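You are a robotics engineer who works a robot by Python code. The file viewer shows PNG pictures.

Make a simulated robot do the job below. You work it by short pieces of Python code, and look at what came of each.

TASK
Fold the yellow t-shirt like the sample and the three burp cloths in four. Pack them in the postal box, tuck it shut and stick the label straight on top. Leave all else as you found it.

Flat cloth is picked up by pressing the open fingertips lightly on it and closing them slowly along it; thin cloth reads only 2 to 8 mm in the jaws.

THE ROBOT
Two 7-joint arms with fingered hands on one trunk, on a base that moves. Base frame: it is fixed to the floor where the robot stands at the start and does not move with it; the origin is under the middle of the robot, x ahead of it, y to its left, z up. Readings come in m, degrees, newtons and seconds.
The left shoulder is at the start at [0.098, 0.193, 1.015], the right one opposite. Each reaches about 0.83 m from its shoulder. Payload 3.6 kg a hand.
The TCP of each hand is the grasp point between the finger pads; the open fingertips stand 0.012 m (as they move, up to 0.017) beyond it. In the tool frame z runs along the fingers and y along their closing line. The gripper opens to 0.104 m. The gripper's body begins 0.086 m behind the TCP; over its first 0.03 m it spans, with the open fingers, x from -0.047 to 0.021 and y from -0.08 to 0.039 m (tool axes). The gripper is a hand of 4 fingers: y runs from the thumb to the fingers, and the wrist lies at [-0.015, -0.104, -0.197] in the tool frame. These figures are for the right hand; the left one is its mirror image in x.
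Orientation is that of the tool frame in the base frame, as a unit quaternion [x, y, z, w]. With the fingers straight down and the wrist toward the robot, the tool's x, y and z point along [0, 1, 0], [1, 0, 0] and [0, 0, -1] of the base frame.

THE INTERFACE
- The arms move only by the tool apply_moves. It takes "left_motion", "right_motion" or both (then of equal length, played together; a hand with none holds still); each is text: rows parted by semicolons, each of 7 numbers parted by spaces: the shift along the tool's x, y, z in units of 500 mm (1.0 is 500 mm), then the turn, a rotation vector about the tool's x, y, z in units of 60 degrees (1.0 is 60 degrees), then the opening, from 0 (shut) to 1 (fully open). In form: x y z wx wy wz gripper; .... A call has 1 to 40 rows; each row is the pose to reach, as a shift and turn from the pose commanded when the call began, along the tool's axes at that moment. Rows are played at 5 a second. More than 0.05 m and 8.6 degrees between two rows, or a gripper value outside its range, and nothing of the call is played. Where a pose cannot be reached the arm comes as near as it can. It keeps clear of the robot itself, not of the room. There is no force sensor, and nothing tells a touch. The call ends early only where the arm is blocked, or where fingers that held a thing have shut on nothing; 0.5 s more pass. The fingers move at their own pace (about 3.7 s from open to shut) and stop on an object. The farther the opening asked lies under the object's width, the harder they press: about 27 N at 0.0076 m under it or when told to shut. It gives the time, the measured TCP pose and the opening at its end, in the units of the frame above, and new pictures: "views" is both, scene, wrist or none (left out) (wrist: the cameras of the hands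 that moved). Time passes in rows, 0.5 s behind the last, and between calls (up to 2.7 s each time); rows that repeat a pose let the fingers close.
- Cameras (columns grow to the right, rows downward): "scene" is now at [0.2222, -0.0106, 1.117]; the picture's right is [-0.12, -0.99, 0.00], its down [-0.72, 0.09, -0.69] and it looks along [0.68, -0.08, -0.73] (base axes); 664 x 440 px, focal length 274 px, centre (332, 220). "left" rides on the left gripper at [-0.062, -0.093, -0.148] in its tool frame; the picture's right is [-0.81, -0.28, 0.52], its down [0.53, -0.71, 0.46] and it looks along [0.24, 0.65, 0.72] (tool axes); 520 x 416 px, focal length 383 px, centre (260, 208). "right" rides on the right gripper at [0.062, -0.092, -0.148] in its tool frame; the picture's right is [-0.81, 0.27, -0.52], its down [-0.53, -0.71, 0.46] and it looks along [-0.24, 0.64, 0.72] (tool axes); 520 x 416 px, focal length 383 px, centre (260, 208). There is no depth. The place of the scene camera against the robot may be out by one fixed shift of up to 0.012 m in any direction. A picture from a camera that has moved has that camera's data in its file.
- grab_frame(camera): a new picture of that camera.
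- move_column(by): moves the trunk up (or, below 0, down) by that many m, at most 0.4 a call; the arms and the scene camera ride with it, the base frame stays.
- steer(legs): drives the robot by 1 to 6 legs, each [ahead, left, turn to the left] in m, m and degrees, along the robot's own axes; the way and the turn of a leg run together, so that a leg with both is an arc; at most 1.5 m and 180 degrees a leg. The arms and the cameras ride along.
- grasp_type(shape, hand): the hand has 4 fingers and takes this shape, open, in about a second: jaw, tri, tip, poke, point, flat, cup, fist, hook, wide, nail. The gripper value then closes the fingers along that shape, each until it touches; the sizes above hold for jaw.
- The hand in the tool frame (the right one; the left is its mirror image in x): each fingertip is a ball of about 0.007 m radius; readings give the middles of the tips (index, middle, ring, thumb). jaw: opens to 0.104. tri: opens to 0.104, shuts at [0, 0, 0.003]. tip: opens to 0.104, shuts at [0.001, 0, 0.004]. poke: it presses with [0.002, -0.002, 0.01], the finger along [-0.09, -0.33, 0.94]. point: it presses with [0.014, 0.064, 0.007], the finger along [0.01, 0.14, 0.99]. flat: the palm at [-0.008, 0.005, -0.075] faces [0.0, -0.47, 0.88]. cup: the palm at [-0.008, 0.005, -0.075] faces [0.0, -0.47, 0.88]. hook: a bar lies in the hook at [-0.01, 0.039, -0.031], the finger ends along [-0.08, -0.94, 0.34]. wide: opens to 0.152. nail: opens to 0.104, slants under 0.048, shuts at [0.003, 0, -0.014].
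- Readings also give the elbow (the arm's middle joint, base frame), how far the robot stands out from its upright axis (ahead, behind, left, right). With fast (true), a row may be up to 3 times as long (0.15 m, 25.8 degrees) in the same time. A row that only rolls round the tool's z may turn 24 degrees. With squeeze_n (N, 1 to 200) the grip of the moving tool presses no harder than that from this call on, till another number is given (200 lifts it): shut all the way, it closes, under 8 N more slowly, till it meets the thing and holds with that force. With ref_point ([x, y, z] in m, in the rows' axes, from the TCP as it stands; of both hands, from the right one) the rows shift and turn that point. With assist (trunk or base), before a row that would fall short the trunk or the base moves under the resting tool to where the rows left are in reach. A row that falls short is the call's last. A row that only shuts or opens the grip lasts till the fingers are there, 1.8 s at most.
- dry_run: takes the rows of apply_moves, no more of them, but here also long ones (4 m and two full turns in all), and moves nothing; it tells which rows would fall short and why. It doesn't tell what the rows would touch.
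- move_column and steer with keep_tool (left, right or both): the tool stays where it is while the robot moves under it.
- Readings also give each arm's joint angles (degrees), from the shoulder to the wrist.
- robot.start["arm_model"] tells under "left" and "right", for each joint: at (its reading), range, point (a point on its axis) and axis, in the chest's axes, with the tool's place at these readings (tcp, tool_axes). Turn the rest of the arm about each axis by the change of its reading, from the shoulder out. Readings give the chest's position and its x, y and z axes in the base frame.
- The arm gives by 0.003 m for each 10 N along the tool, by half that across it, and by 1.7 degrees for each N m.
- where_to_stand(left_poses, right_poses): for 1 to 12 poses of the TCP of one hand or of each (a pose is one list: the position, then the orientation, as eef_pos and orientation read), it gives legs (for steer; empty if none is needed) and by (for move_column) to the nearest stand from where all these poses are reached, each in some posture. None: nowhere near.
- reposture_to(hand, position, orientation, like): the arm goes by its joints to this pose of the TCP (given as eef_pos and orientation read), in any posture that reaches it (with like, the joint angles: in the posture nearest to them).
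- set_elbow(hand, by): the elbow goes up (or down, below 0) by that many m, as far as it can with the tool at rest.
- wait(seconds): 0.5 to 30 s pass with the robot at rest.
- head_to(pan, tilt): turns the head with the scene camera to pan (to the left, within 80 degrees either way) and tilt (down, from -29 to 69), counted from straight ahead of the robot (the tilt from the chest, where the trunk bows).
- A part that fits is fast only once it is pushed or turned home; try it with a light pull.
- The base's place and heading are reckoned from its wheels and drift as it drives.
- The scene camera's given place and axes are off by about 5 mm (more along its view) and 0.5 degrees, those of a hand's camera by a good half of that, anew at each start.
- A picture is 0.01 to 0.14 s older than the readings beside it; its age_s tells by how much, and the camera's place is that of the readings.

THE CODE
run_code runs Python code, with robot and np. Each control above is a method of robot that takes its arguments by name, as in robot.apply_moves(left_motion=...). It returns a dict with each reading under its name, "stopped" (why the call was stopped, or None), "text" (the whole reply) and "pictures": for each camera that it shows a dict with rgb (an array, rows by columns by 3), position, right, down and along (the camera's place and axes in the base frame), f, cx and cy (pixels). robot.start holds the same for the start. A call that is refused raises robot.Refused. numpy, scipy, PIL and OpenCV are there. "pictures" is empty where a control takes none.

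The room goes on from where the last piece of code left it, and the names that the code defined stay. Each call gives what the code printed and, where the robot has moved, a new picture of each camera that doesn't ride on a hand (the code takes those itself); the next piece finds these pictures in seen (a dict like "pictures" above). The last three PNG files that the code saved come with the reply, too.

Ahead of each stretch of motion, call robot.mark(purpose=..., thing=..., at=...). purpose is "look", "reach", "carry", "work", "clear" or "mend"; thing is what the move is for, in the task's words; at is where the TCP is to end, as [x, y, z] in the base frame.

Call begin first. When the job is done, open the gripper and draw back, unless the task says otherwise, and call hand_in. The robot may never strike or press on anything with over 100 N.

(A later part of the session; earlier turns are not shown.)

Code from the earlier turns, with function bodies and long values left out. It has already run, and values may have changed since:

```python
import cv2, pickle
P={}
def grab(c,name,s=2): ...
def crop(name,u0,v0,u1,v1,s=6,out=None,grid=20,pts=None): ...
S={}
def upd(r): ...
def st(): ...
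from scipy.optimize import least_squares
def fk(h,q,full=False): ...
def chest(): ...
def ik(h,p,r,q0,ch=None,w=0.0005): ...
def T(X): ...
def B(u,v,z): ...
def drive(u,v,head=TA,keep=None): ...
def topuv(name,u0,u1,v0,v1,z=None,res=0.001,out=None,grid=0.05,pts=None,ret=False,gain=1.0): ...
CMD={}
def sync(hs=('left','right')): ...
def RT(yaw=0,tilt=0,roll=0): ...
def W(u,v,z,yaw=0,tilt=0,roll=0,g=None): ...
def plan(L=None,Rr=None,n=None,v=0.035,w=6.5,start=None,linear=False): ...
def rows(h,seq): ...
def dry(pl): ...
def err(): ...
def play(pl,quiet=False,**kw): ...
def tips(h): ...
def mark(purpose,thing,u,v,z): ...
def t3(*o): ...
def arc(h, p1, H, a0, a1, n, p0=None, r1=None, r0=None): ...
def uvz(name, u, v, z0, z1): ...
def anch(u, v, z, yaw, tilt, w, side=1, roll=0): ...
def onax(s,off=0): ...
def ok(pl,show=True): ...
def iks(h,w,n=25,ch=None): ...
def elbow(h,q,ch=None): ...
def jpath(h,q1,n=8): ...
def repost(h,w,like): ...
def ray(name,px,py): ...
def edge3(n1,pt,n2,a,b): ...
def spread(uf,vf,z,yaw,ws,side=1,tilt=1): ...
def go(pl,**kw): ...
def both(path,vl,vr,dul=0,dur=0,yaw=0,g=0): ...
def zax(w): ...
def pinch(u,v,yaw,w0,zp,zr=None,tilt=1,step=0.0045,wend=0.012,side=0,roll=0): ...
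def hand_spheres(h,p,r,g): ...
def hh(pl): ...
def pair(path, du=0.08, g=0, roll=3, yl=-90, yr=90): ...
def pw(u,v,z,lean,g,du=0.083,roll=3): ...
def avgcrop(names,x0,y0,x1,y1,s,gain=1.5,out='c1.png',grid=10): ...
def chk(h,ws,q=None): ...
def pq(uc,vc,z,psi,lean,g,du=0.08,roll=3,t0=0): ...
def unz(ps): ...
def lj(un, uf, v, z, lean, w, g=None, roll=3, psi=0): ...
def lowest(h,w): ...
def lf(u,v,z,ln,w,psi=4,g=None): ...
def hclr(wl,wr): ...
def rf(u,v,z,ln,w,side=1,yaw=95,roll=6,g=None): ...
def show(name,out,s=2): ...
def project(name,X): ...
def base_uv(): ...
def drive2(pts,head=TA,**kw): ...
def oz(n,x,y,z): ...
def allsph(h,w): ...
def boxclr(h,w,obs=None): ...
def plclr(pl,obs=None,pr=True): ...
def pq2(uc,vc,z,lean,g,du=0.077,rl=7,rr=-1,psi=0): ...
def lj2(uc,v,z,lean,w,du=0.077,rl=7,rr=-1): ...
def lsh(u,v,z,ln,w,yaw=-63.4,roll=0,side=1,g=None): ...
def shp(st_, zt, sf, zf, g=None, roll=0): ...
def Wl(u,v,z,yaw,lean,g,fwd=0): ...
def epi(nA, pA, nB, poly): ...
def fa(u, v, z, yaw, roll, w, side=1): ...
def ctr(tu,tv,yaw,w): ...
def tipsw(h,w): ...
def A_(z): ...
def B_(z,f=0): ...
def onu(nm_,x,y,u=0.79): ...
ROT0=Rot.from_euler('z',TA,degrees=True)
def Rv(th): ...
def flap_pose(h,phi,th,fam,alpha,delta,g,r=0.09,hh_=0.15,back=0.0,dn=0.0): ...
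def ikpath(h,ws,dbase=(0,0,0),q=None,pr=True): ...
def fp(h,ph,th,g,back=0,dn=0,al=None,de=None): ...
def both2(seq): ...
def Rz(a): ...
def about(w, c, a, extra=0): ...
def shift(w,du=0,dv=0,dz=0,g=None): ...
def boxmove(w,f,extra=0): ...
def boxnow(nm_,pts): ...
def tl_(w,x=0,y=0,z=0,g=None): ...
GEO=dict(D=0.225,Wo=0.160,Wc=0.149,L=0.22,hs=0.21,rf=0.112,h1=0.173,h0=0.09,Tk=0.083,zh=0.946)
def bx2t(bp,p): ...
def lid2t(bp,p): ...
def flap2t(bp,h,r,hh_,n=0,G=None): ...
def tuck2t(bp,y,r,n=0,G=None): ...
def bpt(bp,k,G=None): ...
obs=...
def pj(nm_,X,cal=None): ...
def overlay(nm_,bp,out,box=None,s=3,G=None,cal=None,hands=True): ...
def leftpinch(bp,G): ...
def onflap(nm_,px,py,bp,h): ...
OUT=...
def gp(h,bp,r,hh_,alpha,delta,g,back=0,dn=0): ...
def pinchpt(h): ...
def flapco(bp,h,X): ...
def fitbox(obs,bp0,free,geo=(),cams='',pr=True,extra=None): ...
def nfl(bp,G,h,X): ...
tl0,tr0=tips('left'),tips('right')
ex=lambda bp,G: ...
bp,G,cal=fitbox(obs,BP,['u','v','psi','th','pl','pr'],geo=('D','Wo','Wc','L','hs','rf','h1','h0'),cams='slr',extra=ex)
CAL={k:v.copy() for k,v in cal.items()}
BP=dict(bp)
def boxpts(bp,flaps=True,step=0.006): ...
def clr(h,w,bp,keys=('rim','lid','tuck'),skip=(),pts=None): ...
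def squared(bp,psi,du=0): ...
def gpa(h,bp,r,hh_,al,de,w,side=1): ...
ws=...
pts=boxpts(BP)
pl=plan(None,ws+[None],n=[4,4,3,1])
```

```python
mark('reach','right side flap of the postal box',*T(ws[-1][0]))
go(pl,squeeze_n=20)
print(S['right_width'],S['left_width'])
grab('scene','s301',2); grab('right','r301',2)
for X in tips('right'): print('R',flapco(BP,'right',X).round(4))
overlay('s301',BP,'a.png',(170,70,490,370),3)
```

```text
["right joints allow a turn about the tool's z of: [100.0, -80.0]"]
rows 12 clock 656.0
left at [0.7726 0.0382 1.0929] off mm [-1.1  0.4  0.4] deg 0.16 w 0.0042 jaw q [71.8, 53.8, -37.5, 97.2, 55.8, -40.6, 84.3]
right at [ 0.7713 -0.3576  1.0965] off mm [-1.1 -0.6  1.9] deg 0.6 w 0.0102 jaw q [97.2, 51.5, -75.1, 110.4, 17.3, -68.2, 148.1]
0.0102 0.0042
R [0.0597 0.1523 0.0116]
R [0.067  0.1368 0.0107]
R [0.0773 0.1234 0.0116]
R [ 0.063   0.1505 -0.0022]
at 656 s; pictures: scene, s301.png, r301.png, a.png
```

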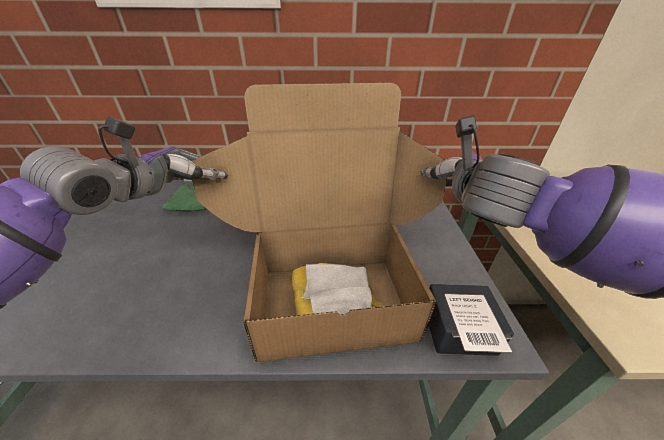

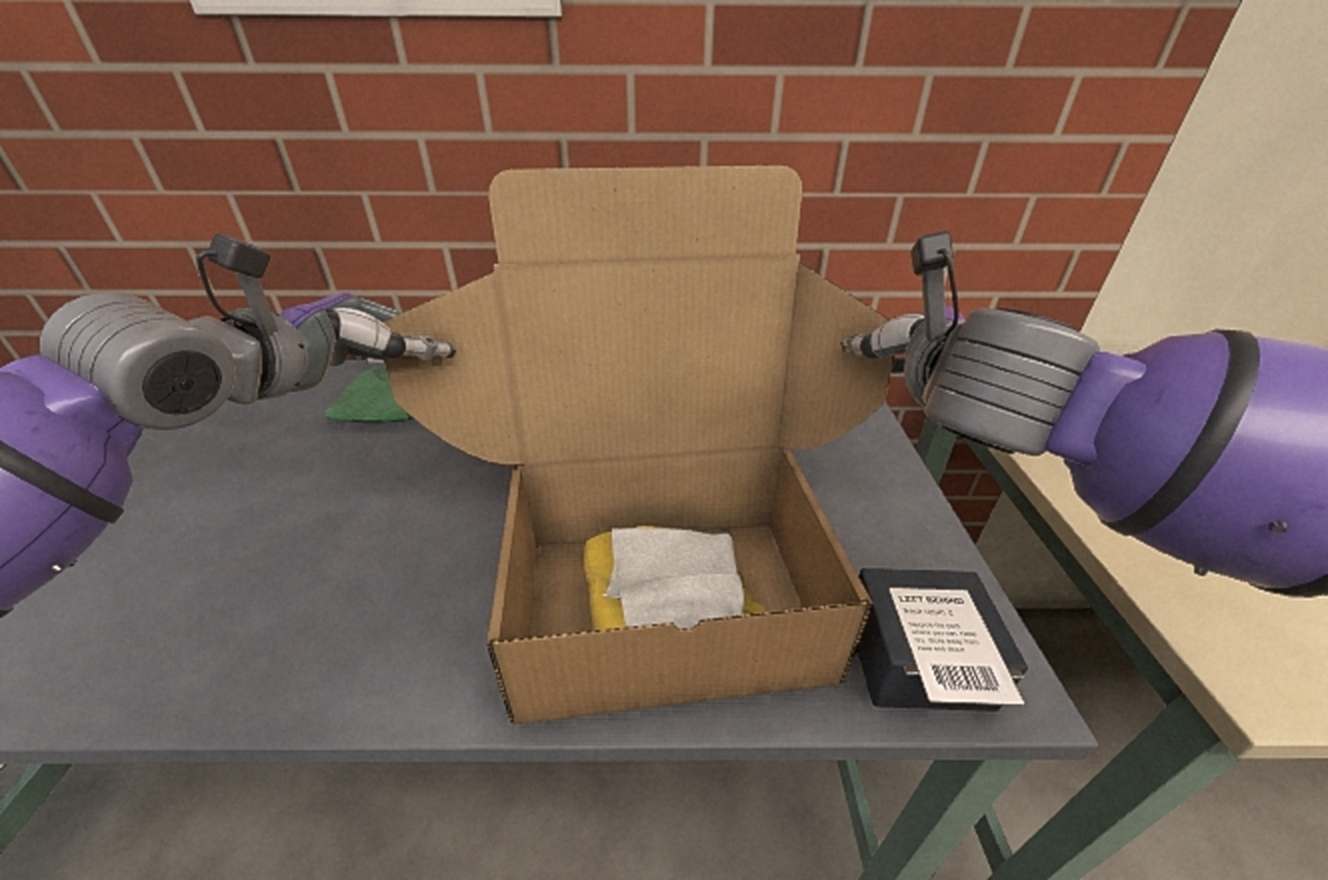

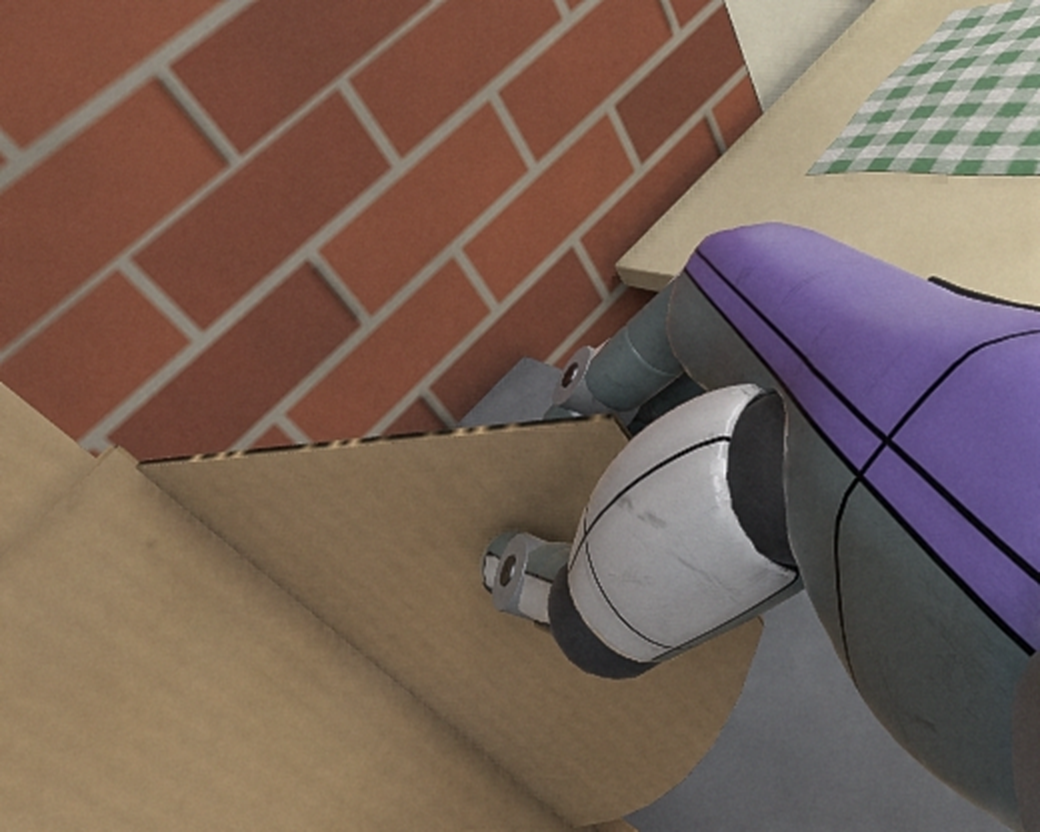

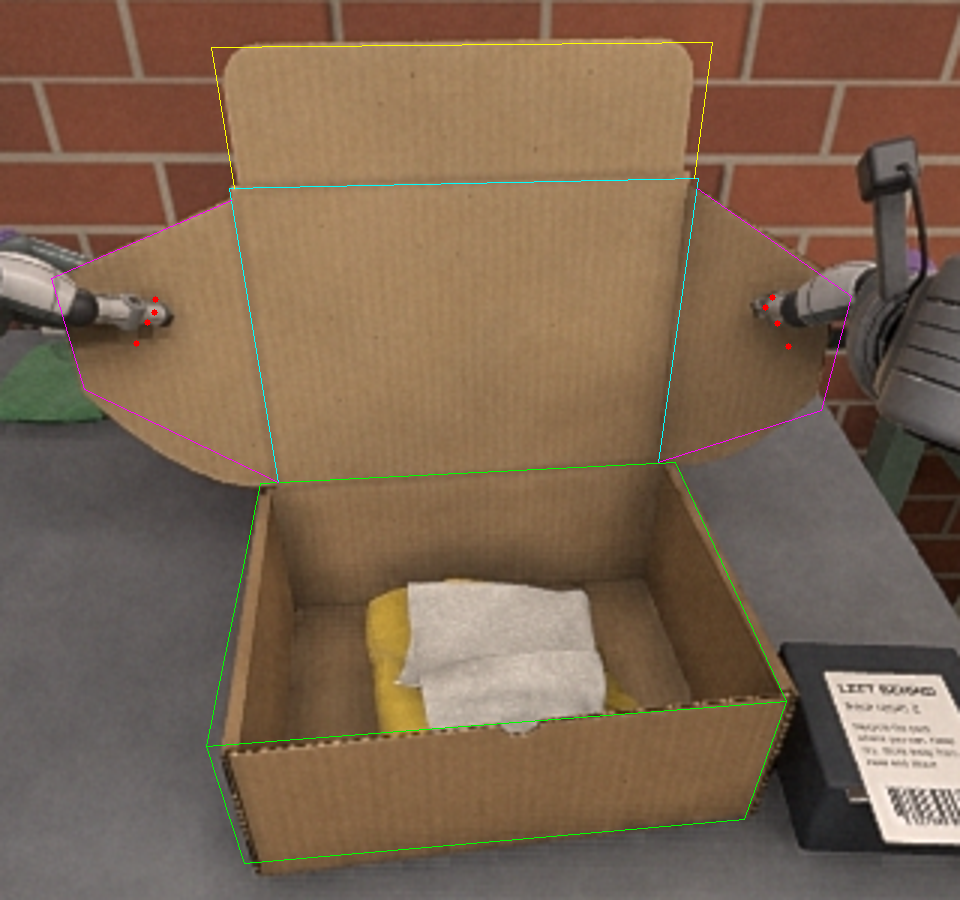

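```python
grab('left','l301',0)
print(S['right_fingertips'],S['left_fingertips'])
def snap(nm_,ref,pts,half=7,search=14):
    # follow points from picture ref into picture nm_ by template matching
    A=cv2.cvtColor(P[ref]['rgb'],cv2.COLOR_RGB2GRAY).astype(np.float32); Bq=cv2.cvtColor(P[nm_]['rgb'],cv2.COLOR_RGB2GRAY).astype(np.float32); out=[]
    for x,y in pts:
        k=4; t=cv2.resize(cv2.getRectSubPix(A,(2*half+1,2*half+1),(x,y)),None,fx=k,fy=k,interpolation=cv2.INTER_CUBIC)
        s=cv2.resize(cv2.getRectSubPix(Bq,(2*(half+search)+1,)*2,(x,y)),None,fx=k,fy=k,interpolation=cv2.INTER_CUBIC)
        m=cv2.matchTemplate(s,t,cv2.TM_CCOEFF_NORMED); _,sc,_,l=cv2.minMaxLoc(m)
        out.append((x+l[0]/k-search,y+l[1]/k-search,round(sc,2)))
    return out
so=[o for o in obs if o[0]=='s300']
m=snap('s301','s300',[o[2:] for o in so]); print([(o[1],a) for o,a in zip(so,m)])
crop('r301',40,200,100,250,10,'a.png',grid=10); crop('r301',280,190,400,340,6,'b.png',grid=10)
lo=[o for o in obs if o[0]=='l300']; ml=snap('l301','l300',[o[2:] for o in lo],10,20); print(ml)
```

```text
[[0.0064, 0.0102, 0.0035], [-0.0108, 0.0107, 0.0033], [-0.0271, 0.0135, -0.0002], [0.0023, -0.0027, -0.0012]] [[-0.005, 0.0073, 0.0032], [0.0116, 0.0075, 0.0028], [0.0284, 0.0086, 0.001], [-0.0009, -0.0054, 0.0017]]
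[('FL', (242.3, 321.45, 0.97)), ('FR', (435.2, 300.7, 0.88)), ('FbL', (254.25, 361.55, 0.95)), ('FbR', (421.0, 343.0, 0.88)), ('topL', (246.45, 131.0, 0.99)), ('topR', (399.05, 128.55, 0.92)), ('fsL', (246.95, 135.7, 0.99)), ('fsR', (399.8, 131.45, 0.94)), ('flL', (197.0, 200.55, 0.96)), ('BL', (256.3, 232.55, 0.96)), ('BR', (394.25, 222.8, 0.94))]
[(451.5, 199.25, 0.98), (439.5, 209.0, 0.96), (121.0, 309.0, 0.96)]
at 656 s; pictures: a.png, b.png
```

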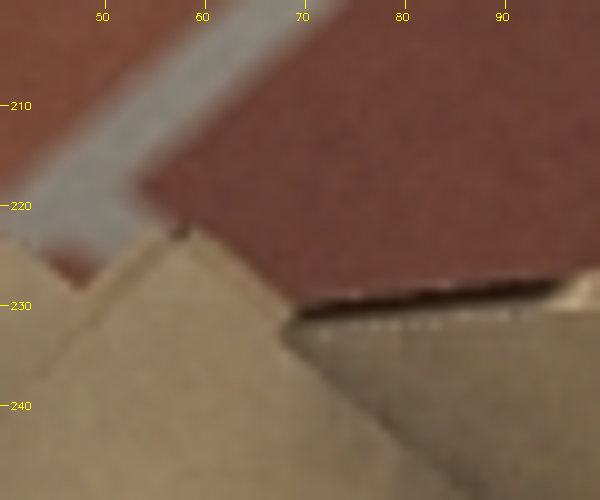

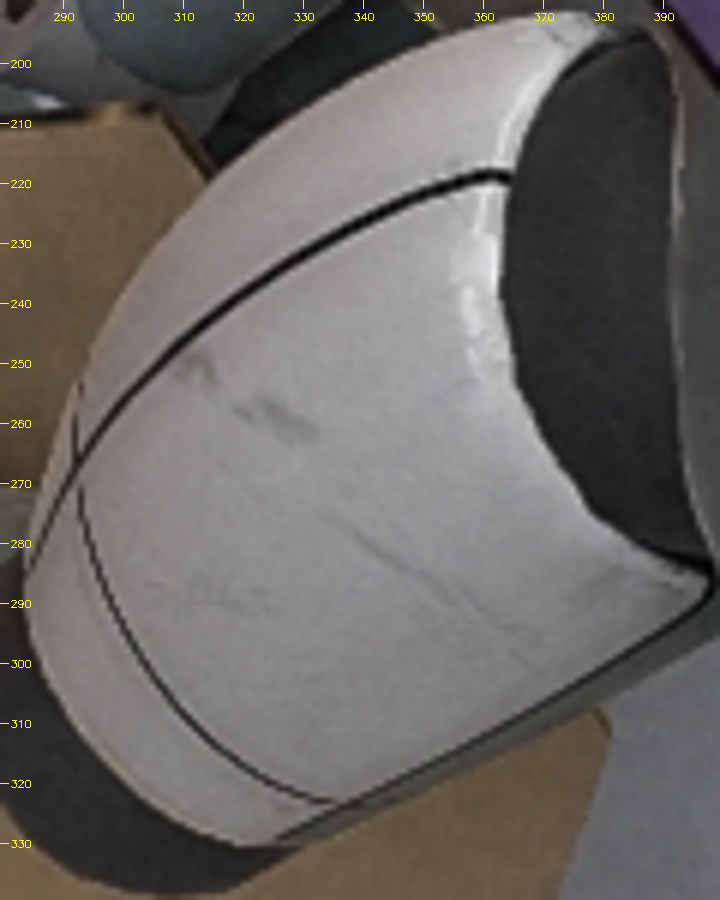

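```python
obs1=[('s301',o[1],a[0],a[1]) for o,a in zip(so,m)]+[('l301',o[1],a[0],a[1]) for o,a in zip(lo,ml)]+[('r301','topR',58.5,223),('r301','fsR',68,232.5),('r301','fuR',305.5,209),('r301','flR',380.5,312)]
def pinch(h): t=tips(h); return (t[:2].mean(0)+t[3])/2
def exb(hs=('left','right')):
    pp={h:pinch(h) for h in hs}
    return lambda bp,G:[(nfl(bp,G,h,pp[h])-0.0015)/0.0008 for h in hs]
bp,G,cal=fitbox(obs1,BP,['u','v','psi','th','pl','pr'],geo=('D','Wo','Wc','L','hs','rf','h1','h0'),cams='slr',extra=exb())
for h in('left','right'):
    GEO0=dict(GEO); GEO.update(G); print(h,flapco(bp,h,pinch(h)).round(4), CMD[h][1].inv().apply(B(*pinch(h))-CMD[h][0]).round(4)); GEO.update(GEO0)
bp2,_,_=fitbox(obs1,BP,['u','v','psi','th','pl','pr'],extra=exb())
for h in('left','right'): print(h,flapco(bp2,h,pinch(h)).round(4))
```

```text
{'u': 0.793, 'v': -0.1671, 'psi': 7.1064, 'th': -5.8952, 'pl': 8.7471, 'pr': 54.3611, 'pt': 0.0}
{'D': 0.2262, 'Wo': 0.1594, 'Wc': 0.1464, 'L': 0.2181, 'hs': 0.2114, 'rf': 0.1131, 'h1': 0.173, 'h0': 0.096}
s [-0.0023  0.0087  0.0041 -0.2789 -0.1748  0.4436]
l [ 0.0002  0.0041 -0.0019  0.1586  0.0045  0.0776]
r [-0.0008  0.0002 -0.0042  0.0204  0.0758 -0.0538]
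[('s301', 'FL', [-0.2, 0.2]), ('s301', 'FR', [-0.0, 1.1]), ('s301', 'FbL', [0.1, -0.0]), ('s301', 'FbR', [-0.2, -1.2]), ('s301', 'topL', [0.0, 1.4]), ('s301', 'topR', [0.8, -1.0]), ('s301', 'fsL', [0.1, 0.4]), ('s301', 'fsR', [-0.4, -0.4]), ('s301', 'flL', [-0.1, -0.8]), ('s301', 'BL', [-0.2, 0.1]), ('s301', 'BR', [-0.1, 0.3]), ('l301', 'topL', [-0.9, -0.5]), ('l301', 'fsL', [0.9, 0.5]), ('l301', 'flL', [0.0, 0.3]), ('r301', 'topR', [-0.7, 0.3]), ('r301', 'fsR', [0.6, -0.3]), ('r301', 'fuR', [0.2, -0.2]), ('r301', 'flR', [-0.2, 0.2])]
extra [-0.82 -0.13]
left [0.0594 0.1447 0.0008] [0.0013 0.0002 0.0013]
right [0.0719 0.1448 0.0014] [ 0.0012  0.0037 -0.001 ]
{'u': 0.7916, 'v': -0.168, 'psi': 7.3834, 'th': -6.5375, 'pl': 7.2788, 'pr': 54.1543, 'pt': 0.0}
[('s301', 'FL', [0.3, 0.7]), ('s301', 'FR', [0.3, 0.7]), ('s301', 'FbL', [0.7, -0.3]), ('s301', 'FbR', [0.1, -2.2]), ('s301', 'topL', [-0.2, 1.1]), ('s301', 'topR', [0.6, -1.6]), ('s301', 'fsL', [-0.1, 0.2]), ('s301', 'fsR', [-0.6, -0.9]), ('s301', 'flL', [0.3, -0.6]), ('s301', 'BL', [-0.4, 0.3]), ('s301', 'BR', [0.1, -0.1]), ('l301', 'topL', [-1.7, -0.5]), ('l301', 'fsL', [-0.1, 0.9]), ('l301', 'flL', [0.2, 0.5]), ('r301', 'topR', [-0.7, 0.4]), ('r301', 'fsR', [0.9, 0.0]), ('r301', 'fuR', [0.5, 0.3]), ('r301', 'flR', [0.7, 0.3])]
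extra [-1.69 -2.65]
left [0.0597 0.1448 0.0001]
right [ 0.072   0.1442 -0.0006]
at 656 s; pictures: none, as the robot has not moved
```

```python
GEO.update(G); CAL={k:v.copy() for k,v in cal.items()}; BP=dict(bp)
PO={h:CMD[h][1].inv().apply(B(*pinch(h))-CMD[h][0]) for h in('left','right')}
RH={h:flapco(BP,h,pinch(h))[:2] for h in('left','right')}
def gq(h,bp,al,de,g=0,rh=None):
    rh=RH[h] if rh is None else rh
    w=gp(h,bp,rh[0],rh[1],al,de,g); return (w[0]+w[1].apply(np.array([0,0,0.0035])-PO[h]),w[1],w[2])
def handang(h,bp):
    z=(ROT0*Rz(bp['psi'])*Rv(bp['th'])).inv().apply(CMD[h][1].apply([0,0,1])); s=1 if h=='left' else -1
    return np.degrees(np.arcsin(-z[2])),np.degrees(np.arctan2(z[0],-s*z[1]))-bp['pl' if s==1 else 'pr']
print(handang('left',BP),handang('right',BP),RH)
Lw=[];Rw=[]
for s_,dl in ((0.25,20),(0.5,24),(0.75,24),(1,22)):
    b=dict(squared(BP,BP['psi']+s_*(4.5-BP['psi'])),pl=BP['pl']+s_*(50-BP['pl']),pr=BP['pr']+s_*(78-BP['pr']),th=BP['th']+s_*(-3-BP['th']))
    Lw.append(gq('left',b,27,dl)); Rw.append(gq('right',b,25,9-15*s_))
    pts=boxpts(b)
    print(T(Lw[-1][0]).round(4),T(Rw[-1][0]).round(4),clr('left',Lw[-1],b,('left','lid'),skip=(0,10,20,30),pts=pts),clr('right',Rw[-1],b,('right','lid'),skip=(0,10,20,30),pts=pts))
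b1=b; print(b1)
ikpath('left',Lw); ikpath('right',Rw)
pl=plan(Lw,Rw,n=[4,3,3,4]); print(ok(pl),hh(pl).min())
print([round(np.degrees((a[1]*b_[1].inv()).magnitude()),1) for a,b_ in zip([CMD['left']]+pl['left'],pl['left'])])
```

```text
(np.float64(25.664201286522825), np.float64(15.940246106969475)) (np.float64(22.62037940820045), np.float64(9.842004420532199)) {'left': array([0.0594, 0.1447]), 'right': array([0.0719, 0.1448])}
[0.7632 0.0342 1.0935] [ 0.7621 -0.3515  1.0944] {'left': (-0.001, 21), 'lid': (0.058, 31)} {'right': (0.001, 21), 'lid': (0.07, 1)}
[0.7526 0.0289 1.0942] [ 0.7525 -0.3453  1.0941] {'left': (-0.003, 21), 'lid': (0.057, 31)} {'right': (0.003, 21), 'lid': (0.069, 1)}
[0.7429 0.0222 1.0945] [ 0.7437 -0.3386  1.0935] {'left': (-0.003, 21), 'lid': (0.056, 31)} {'right': (0.003, 1), 'lid': (0.069, 1)}
[0.7344 0.0144 1.0946] [ 0.7358 -0.3314  1.0929] {'left': (-0.002, 21), 'lid': (0.056, 31)} {'right': (0.004, 1), 'lid': (0.068, 1)}
{'u': np.float64(0.7863377252651317), 'v': np.float64(-0.16773521493581245), 'psi': np.float64(4.5), 'th': np.float64(-3.0), 'pl': np.float64(50.0), 'pr': np.float64(78.0), 'pt': 0}
[[  69   49  -34  108   31  -62  111    0]
 [  70   43  -36  114   14  -79  123    0]
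 [  71   37  -40  116    3  -91  129    0]
 [  72   33  -43  116   -4 -101  133    0]]
[[ 98  50 -75 112  19 -74 148   0]
 [ 98  49 -76 114  17 -80 151   0]
 [ 97  47 -76 116  14 -86 154   0]
 [ 97  44 -77 117  12 -91 157   0]]
True 0.15817205346844487
[np.float64(4.3), np.float64(4.3), np.float64(4.3), np.float64(4.3), np.float64(4.6), np.float64(4.6), np.float64(4.6), np.float64(3.2), np.float64(3.2), np.float64(3.2), np.float64(1.9), np.float64(1.9), np.float64(1.9), np.float64(1.9)]
at 656 s; pictures: scene
```

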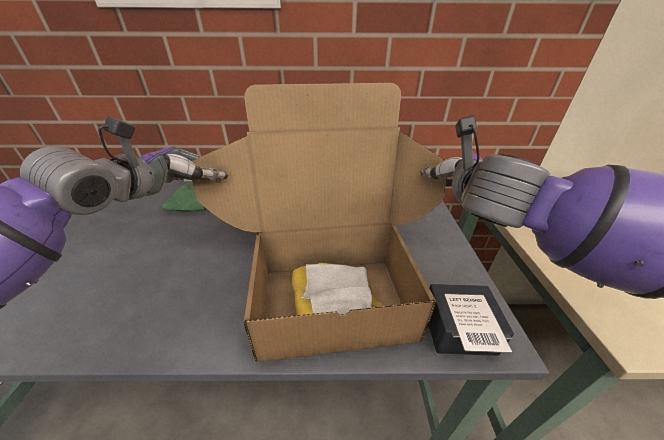

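```python
mark('work','side flaps of the postal box',*T(Lw[-1][0]))
go(pl,squeeze_n=20)
grab('scene','s302',0); grab('right','r302',2); grab('left','l302',2)
print(S['right_fingertips'],S['left_fingertips'])
overlay('s302',b1,'a.png',(170,70,490,370),4)
```

```text
["left joints allow a turn about the tool's z of: [360.0, -50.0]", "right joints allow a turn about the tool's z of: [60.0, -160.0]"]
rows 14 clock 659.1
left at [0.7332 0.0143 1.095 ] off mm [-1.3 -0.2  0.4] deg 0.35 w 0.004 jaw q [72.2, 33.1, -43.5, 116.4, -4.2, -100.8, 133.1]
right at [ 0.7353 -0.3319  1.0936] off mm [-0.5 -0.5  0.7] deg 0.31 w 0.0067 jaw q [97.1, 44.1, -77.2, 117.4, 11.8, -91.7, 156.9]
[[0.0064, 0.0102, 0.0035], [-0.0106, 0.0105, 0.0027], [-0.0269, 0.0104, -0.0001], [0.0015, -0.0033, -0.0002]] [[-0.008, 0.0058, 0.0026], [0.0109, 0.0095, 0.0041], [0.0279, 0.0123, 0.002], [0.0002, -0.0052, 0.0008]]
at 659 s; pictures: scene, r302.png, l302.png, a.png
```

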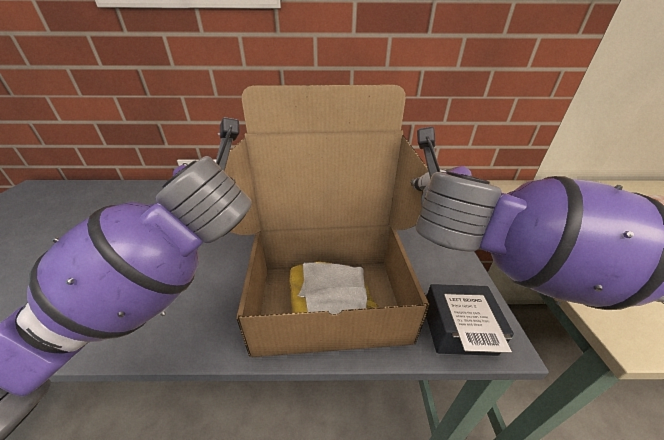

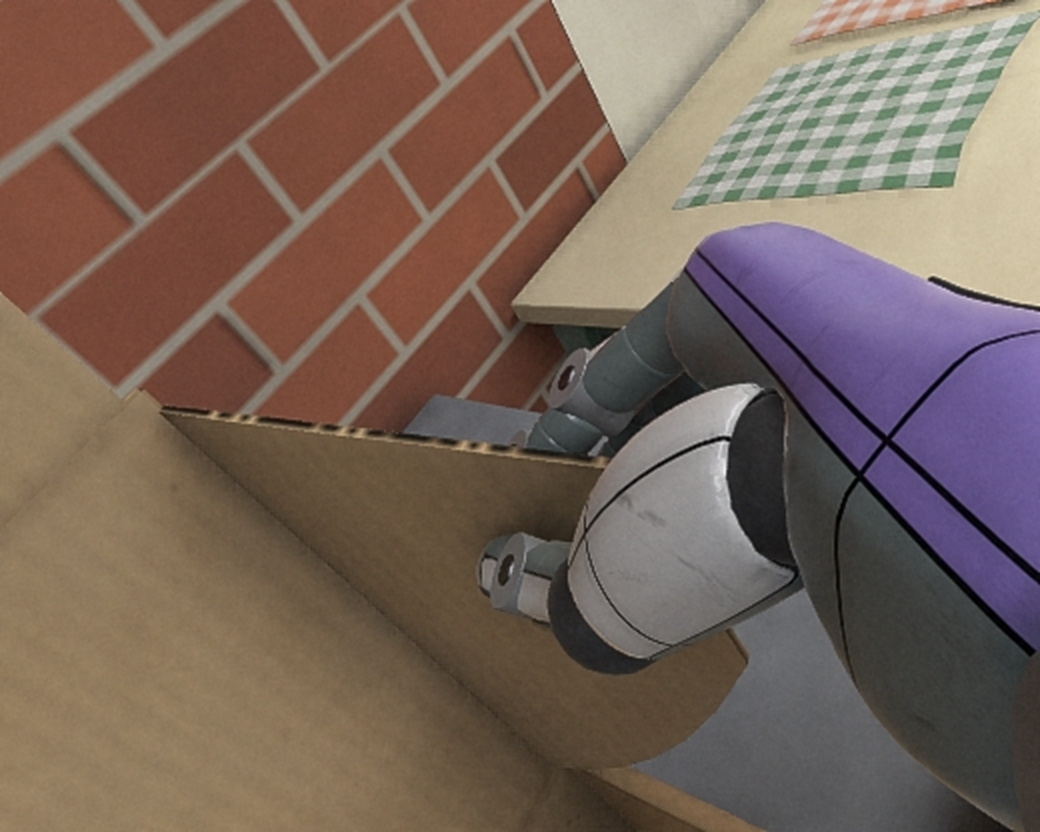

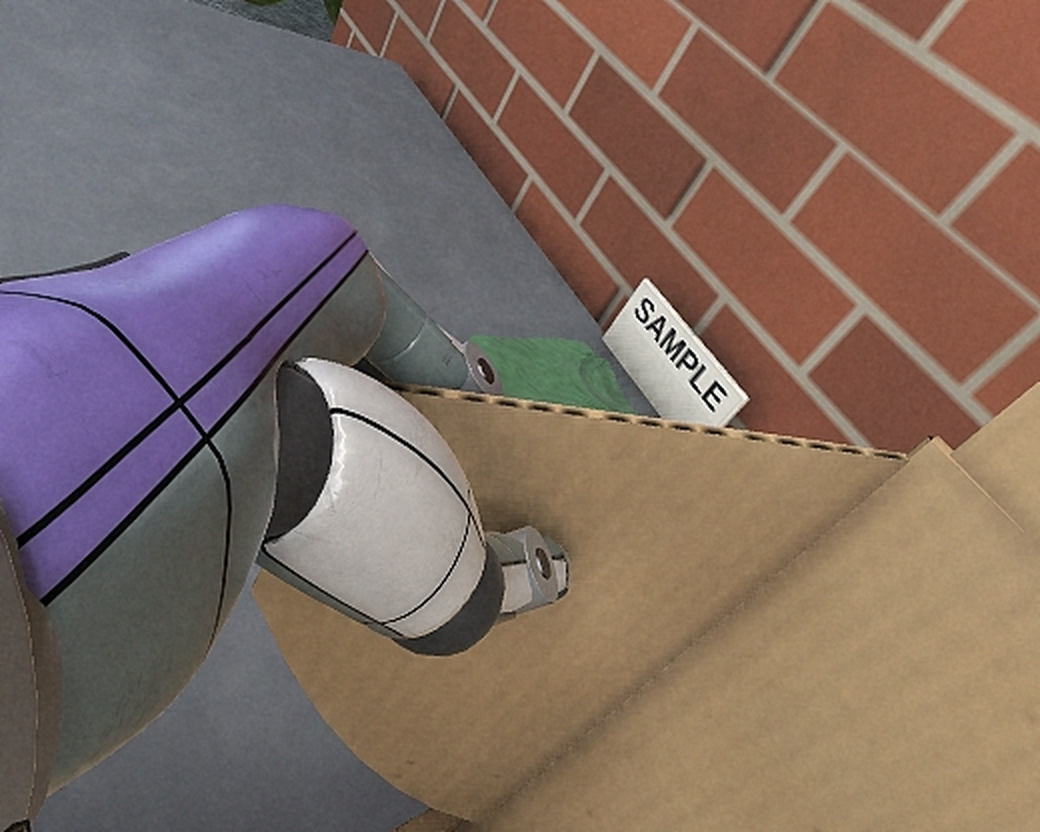

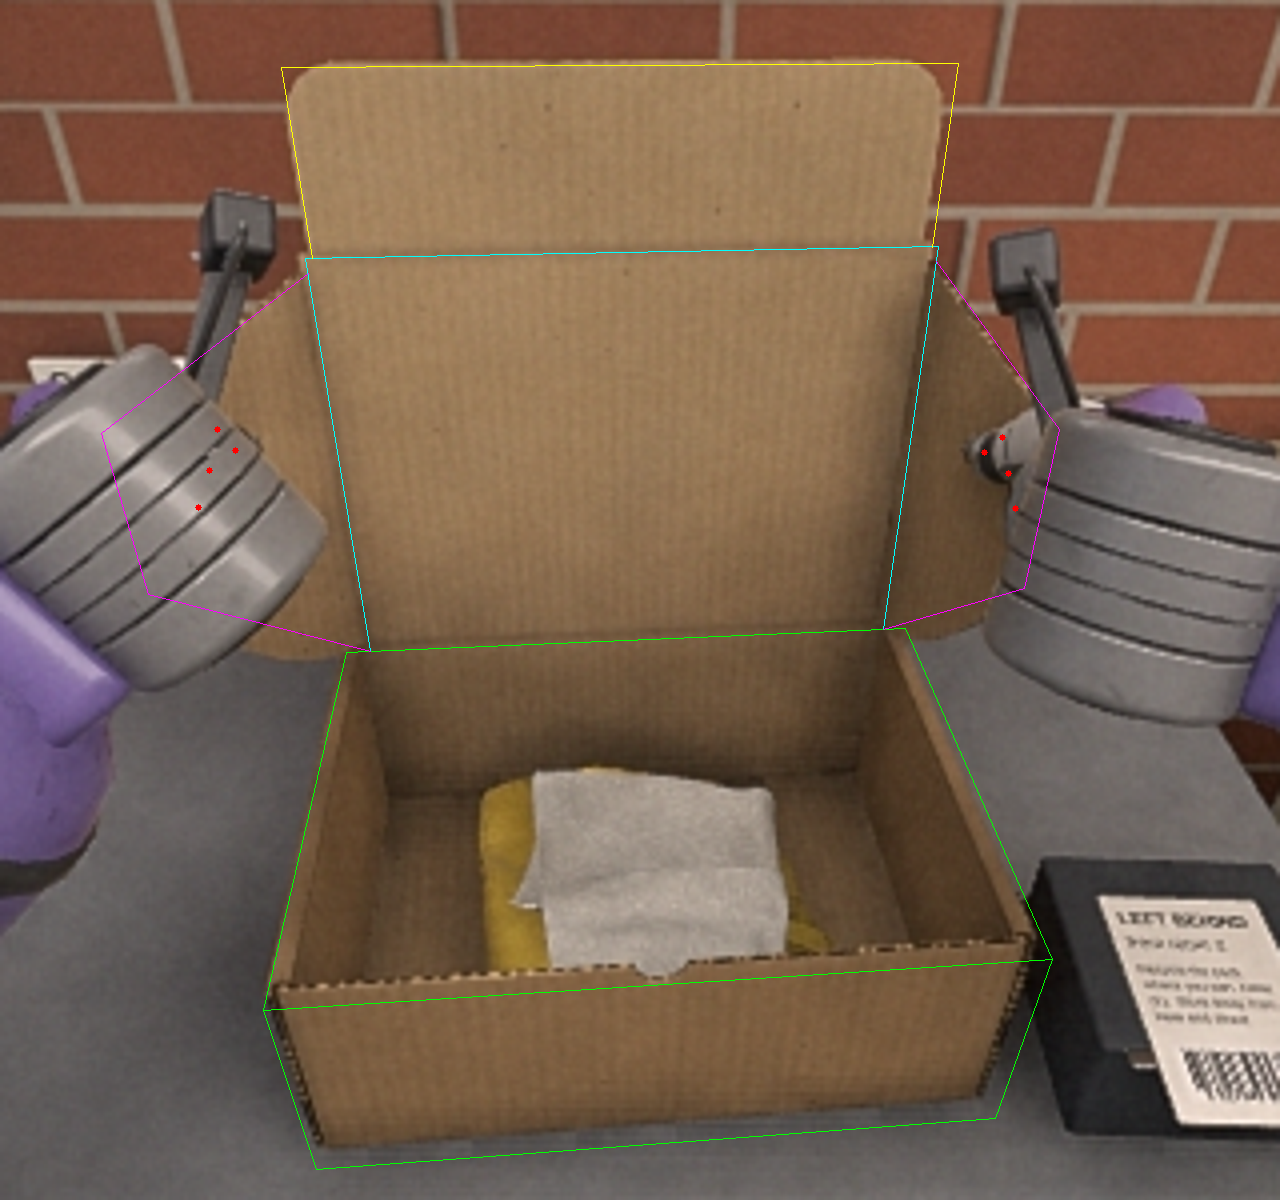

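```python
def track(nm_,ref,obs_,half=7,search=14,keys=None,minsc=0.7):
    so=[o for o in obs_ if o[0]==ref and (keys is None or o[1] in keys)]
    m=snap(nm_,ref,[o[2:] for o in so],half,search)
    print([(o[1],a) for o,a in zip(so,m)])
    return [(nm_,o[1],a[0],a[1]) for o,a in zip(so,m) if a[2]>minsc]
obs2=track('s302','s300',obs,keys=('FL','FR','FbL','FbR','topL','topR','BL','BR'))
obs2+=[('r302','topR',70,196),('r302','fsR',80,206),('r302','flR',373.5,330),('l302','topL',467.5,219.5),('l302','fsL',453.5,229.5),('l302','flL',125.5,294)]
bp,_,_=fitbox(obs2,b1,['u','v','psi','th','pl','pr'],extra=exb())
for h in('left','right'): print(h,flapco(bp,h,pinch(h)).round(4),handang(h,bp))
```

```text
[('FL', (235.55, 317.95, 0.91)), ('FR', (428.95, 304.2, 0.93)), ('FbL', (247.75, 356.3, 0.98)), ('FbR', (415.75, 342.5, 0.94)), ('topL', (244.45, 133.0, 0.95)), ('topR', (402.3, 129.05, 0.95)), ('BL', (243.55, 235.05, 0.79)), ('BR', (398.0, 237.05, 0.8))]
{'u': 0.7908, 'v': -0.1642, 'psi': 4.3247, 'th': -1.6834, 'pl': 52.7795, 'pr': 75.3081, 'pt': 0.0}
[('s302', 'FL', [-1.9, 1.3]), ('s302', 'FR', [0.4, 3.1]), ('s302', 'FbL', [-0.7, 2.9]), ('s302', 'FbR', [-0.2, 4.8]), ('s302', 'topL', [-0.4, 1.0]), ('s302', 'topR', [0.3, 2.2]), ('s302', 'BL', [11.5, -3.8]), ('s302', 'BR', [-4.0, -11.4]), ('r302', 'topR', [-0.2, -0.0]), ('r302', 'fsR', [-0.2, -1.0]), ('r302', 'flR', [-1.1, -0.1]), ('l302', 'topL', [-2.2, 0.2]), ('l302', 'fsL', [-0.0, 0.3]), ('l302', 'flL', [0.8, 0.4])]
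extra [-0.73 -0.28]
left [0.0592 0.1459 0.0009] (np.float64(28.249820662320968), np.float64(19.178918635710275))
right [0.0728 0.1446 0.0013] (np.float64(26.253101854784052), np.float64(-3.6770743853609247))
at 659 s; pictures: none, as the robot has not moved
```

```python
obs2=[o for o in obs2 if o[1] not in('BL','BR')]
bp,G,cal=fitbox(obs2,b1,['u','v','psi','th','pl','pr'],cams='s',extra=exb())
CAL['s']=cal['s']; BP=dict(bp)
PO={h:CMD[h][1].inv().apply(B(*pinch(h))-CMD[h][0]) for h in('left','right')}
RH={h:flapco(BP,h,pinch(h))[:2] for h in('left','right')}
print(RH,handang('left',BP),handang('right',BP))
Lw=[];Rw=[]
for s_,eqL,eqR in ((0.25,74,73),(0.5,75,74),(0.75,76,75),(1,76,76)):
    b=dict(BP,psi=BP['psi']+s_*(3.5-BP['psi']),pl=BP['pl']+s_*(97-BP['pl']),pr=BP['pr']+s_*(97-BP['pr']))
    Lw.append(gq('left',b,28,eqL-b['pl'])); Rw.append(gq('right',b,26,eqR-b['pr']))
    pts=boxpts(b)
    print(T(Lw[-1][0]).round(4),T(Rw[-1][0]).round(4),clr('left',Lw[-1],b,('left','lid'),skip=(0,10,20,30),pts=pts),clr('right',Rw[-1],b,('right','lid'),skip=(0,10,20,30),pts=pts))
b2=b; print(b2)
ikpath('left',Lw); ikpath('right',Rw)
pl=plan(Lw,Rw,n=[3,2,2,3]); print(ok(pl),hh(pl).min())
```

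```text
{'u': 0.7887, 'v': -0.1643, 'psi': 4.191, 'th': -2.419, 'pl': 53.1169, 'pr': 75.389, 'pt': 0.0}
s [-0.0032  0.0069 -0.0007  0.4126 -0.2457  0.028 ]
[('s302', 'FL', [-0.1, -0.6]), ('s302', 'FR', [-0.0, 0.2]), ('s302', 'FbL', [1.2, 0.1]), ('s302', 'FbR', [-0.3, 1.2]), ('s302', 'topL', [-0.2, -0.4]), ('s302', 'topR', [-0.6, -0.1]), ('r302', 'topR', [-0.3, 0.0]), ('r302', 'fsR', [-0.2, -0.9]), ('r302', 'flR', [0.1, -0.0]), ('l302', 'topL', [-1.4, 0.1]), ('l302', 'fsL', [0.7, 0.2]), ('l302', 'flL', [0.2, 0.2])]
extra [-0.51  0.21]
{'left': array([0.0593, 0.1454]), 'right': array([0.0722, 0.1438])} (np.float64(27.548406543796194), np.float64(19.09262831052053)) (np.float64(25.556518513947832), np.float64(-3.7767632138806135))
[0.7297 0.005  1.0948] [ 0.7333 -0.3245  1.0929] {'left': (0.002, 21), 'lid': (0.058, 31)} {'right': (0.004, 1), 'lid': (0.069, 1)}
[ 0.7268 -0.0057  1.095 ] [ 0.7315 -0.3176  1.0929] {'left': (0.006, 11), 'lid': (0.06, 31)} {'right': (0.004, 1), 'lid': (0.068, 1)}
[ 0.7258 -0.0167  1.0951] [ 0.7304 -0.3107  1.093 ] {'left': (0.006, 31), 'lid': (0.057, 1)} {'right': (0.004, 1), 'lid': (0.067, 1)}
[ 0.727  -0.0279  1.0951] [ 0.73   -0.3037  1.0929] {'left': (0.004, 31), 'lid': (0.054, 1)} {'right': (0.004, 1), 'lid': (0.066, 1)}
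{'u': np.float64(0.788676042729662), 'v': np.float64(-0.1643318119214581), 'psi': np.float64(3.5), 'th': np.float64(-2.4189940917024293), 'pl': np.float64(97.0), 'pr': np.float64(97.0), 'pt': 0}
[[  73   31  -45  116   -6 -104  133    0]
 [  74   29  -46  116   -8 -107  134    0]
 [  75   27  -48  115   -9 -109  134    0]
 [  75   25  -49  114  -10 -109  135    0]]
[[  97   42  -77  117   12  -95  157    0]
 [  98   40  -78  117   11  -97  158    0]
 [  98   38  -78  116   11 -100  159    0]
 [  98   36  -78  115   11 -102  159    0]]
True 0.05891492276080728
at 659 s; pictures: scene
```

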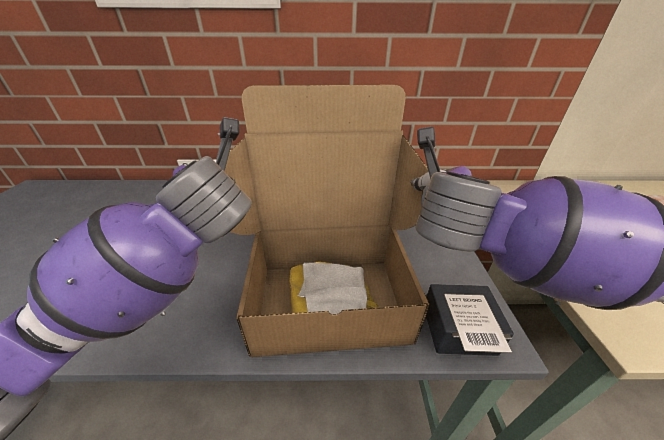

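```python
mark('work','side flaps of the postal box',*T(Lw[-1][0]))
go(pl,squeeze_n=20)
grab('scene','s303',0); grab('right','r303',0); grab('left','l303',0)
print(S['right_fingertips'],S['left_fingertips'])
overlay('s303',b2,'a.png',(170,70,490,370),4); overlay('r303',b2,'b.png',None,2); overlay('l303',b2,'c.png',None,2)
```

```text
["left joints allow a turn about the tool's z of: [360.0, -60.0]", "right joints allow a turn about the tool's z of: [40.0, -140.0]"]
rows 10 clock 661.9
left at [ 0.726  -0.0262  1.0956] off mm [-1.   1.7  0.5] deg 0.74 w 0.0036 jaw q [75.7, 25.3, -49.1, 114.0, -10.3, -109.6, 135.0]
right at [ 0.7293 -0.306   1.0938] off mm [-0.7 -2.3  0.9] deg 0.3 w 0.0069 jaw q [98.3, 36.5, -78.4, 115.5, 10.8, -102.0, 159.7]
[[0.0064, 0.0102, 0.0035], [-0.0107, 0.0089, 0.0012], [-0.0269, 0.0058, -0.0016], [0.0023, -0.0036, 0.0013]] [[-0.0064, 0.0079, 0.003], [0.0117, 0.0056, 0.0025], [0.027, 0.0042, 0.0003], [-0.0029, -0.0059, 0.0022]]
at 662 s; pictures: scene, a.png, b.png, c.png
```

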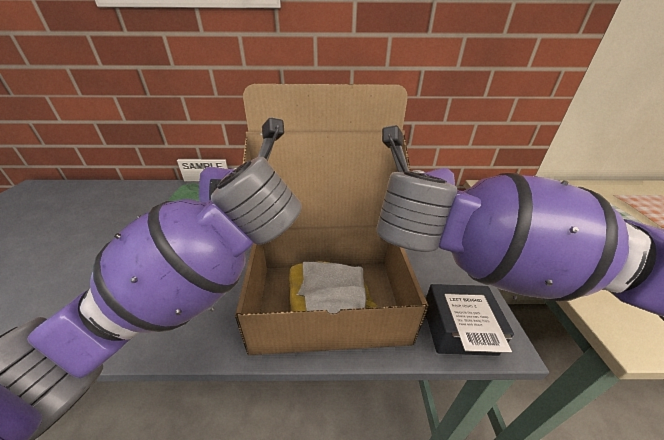

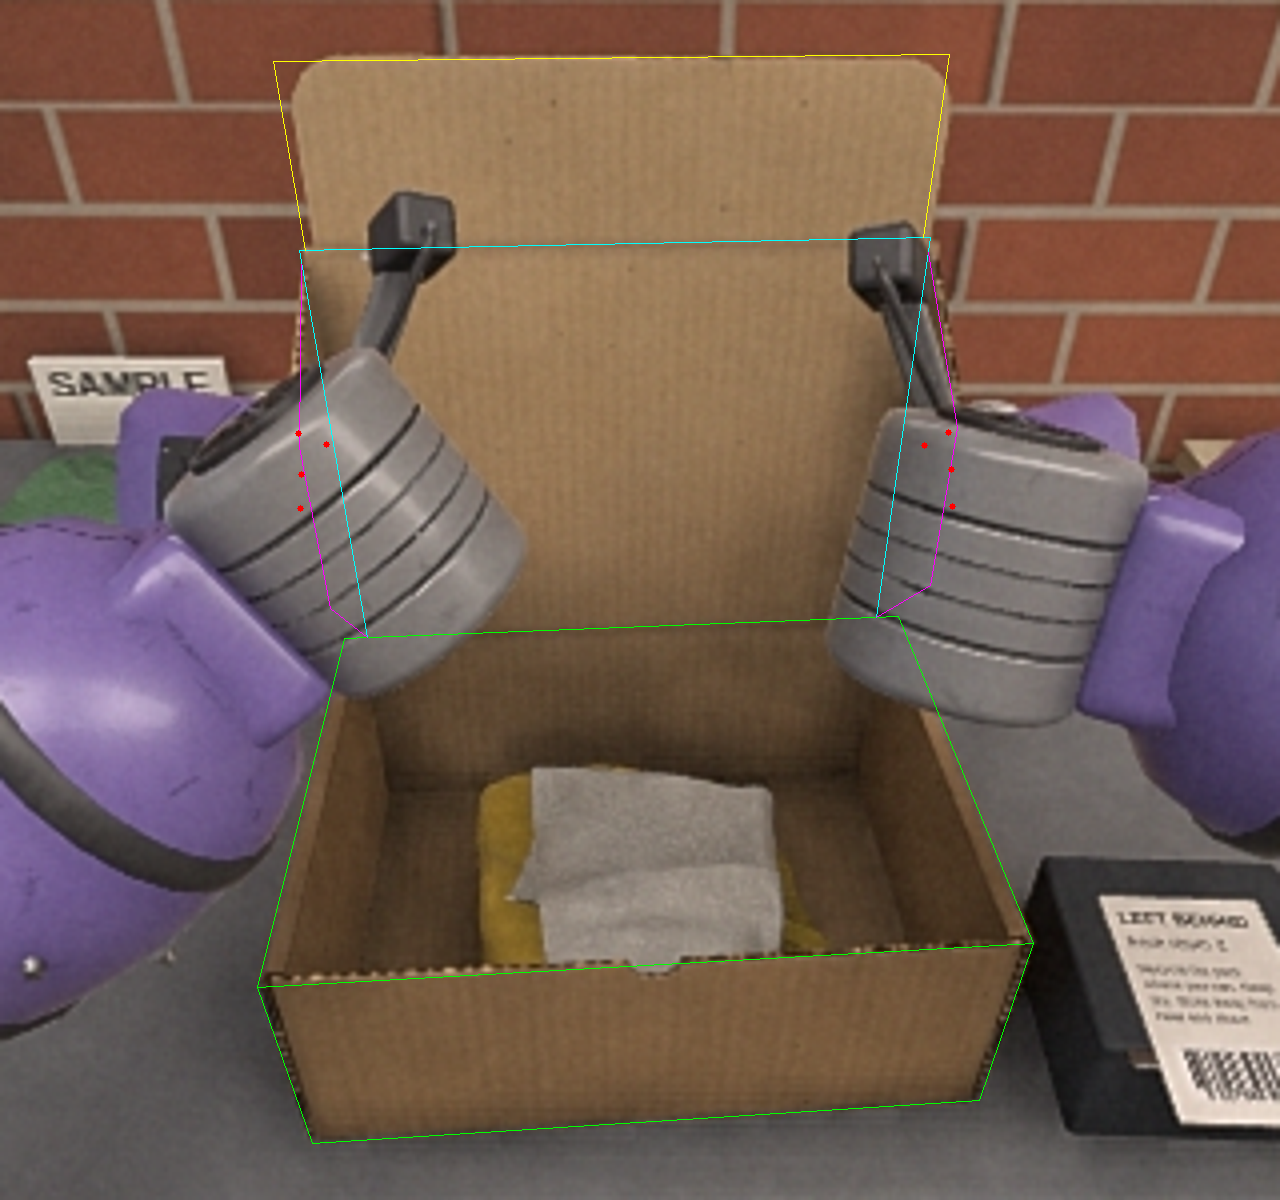

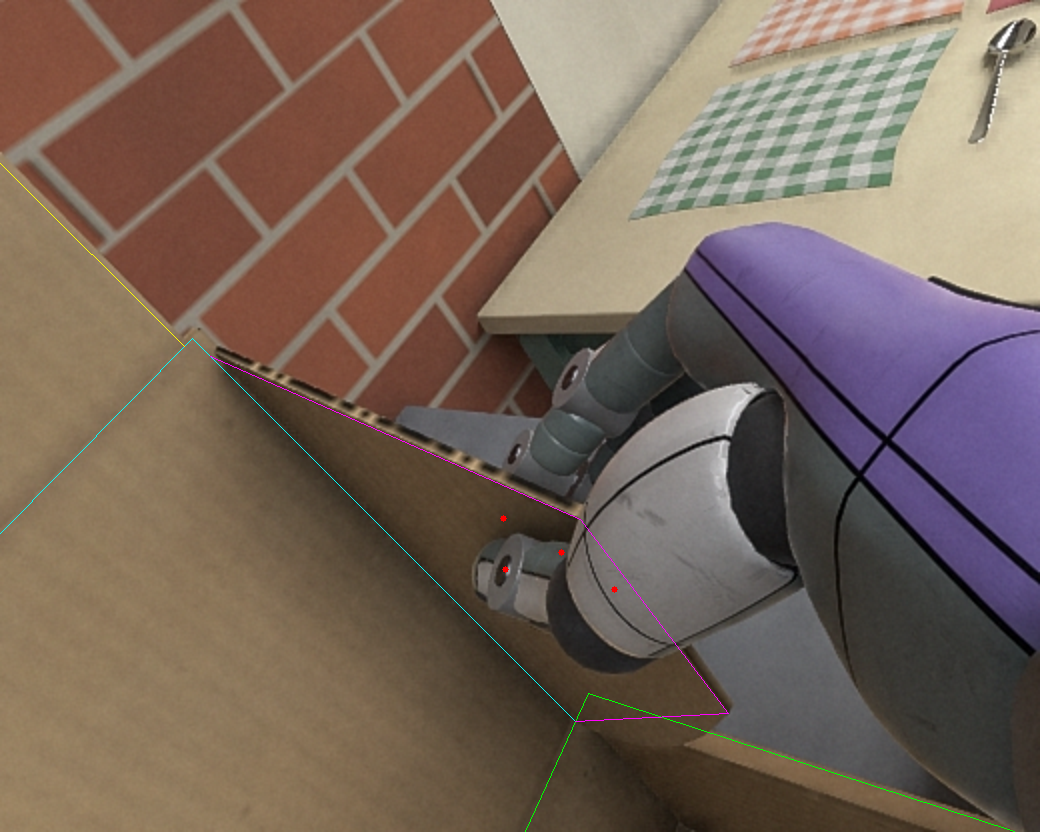

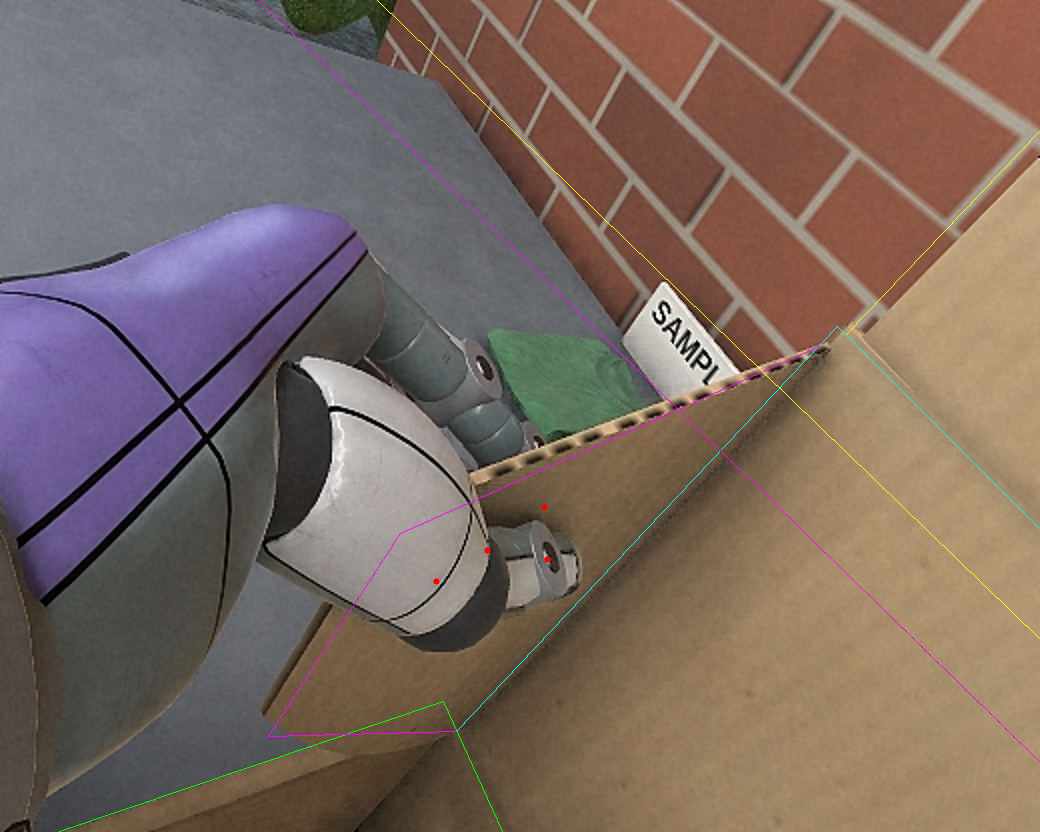

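```python
crop('l303',395,150,455,195,12,'a.png',grid=10); crop('l303',110,330,250,416,7,'b.png',grid=10); crop('r303',270,330,410,416,7,'c.png',grid=10)
obs3=track('s303','s302',obs2,keys=('FL','FR','FbL','FbR'))
```

```text
[('FL', (234.05, 315.45, 0.79)), ('FR', (427.95, 304.95, 0.96)), ('FbL', (245.75, 354.3, 0.96)), ('FbR', (414.5, 343.25, 0.96))]
at 662 s; pictures: a.png, b.png, c.png
```

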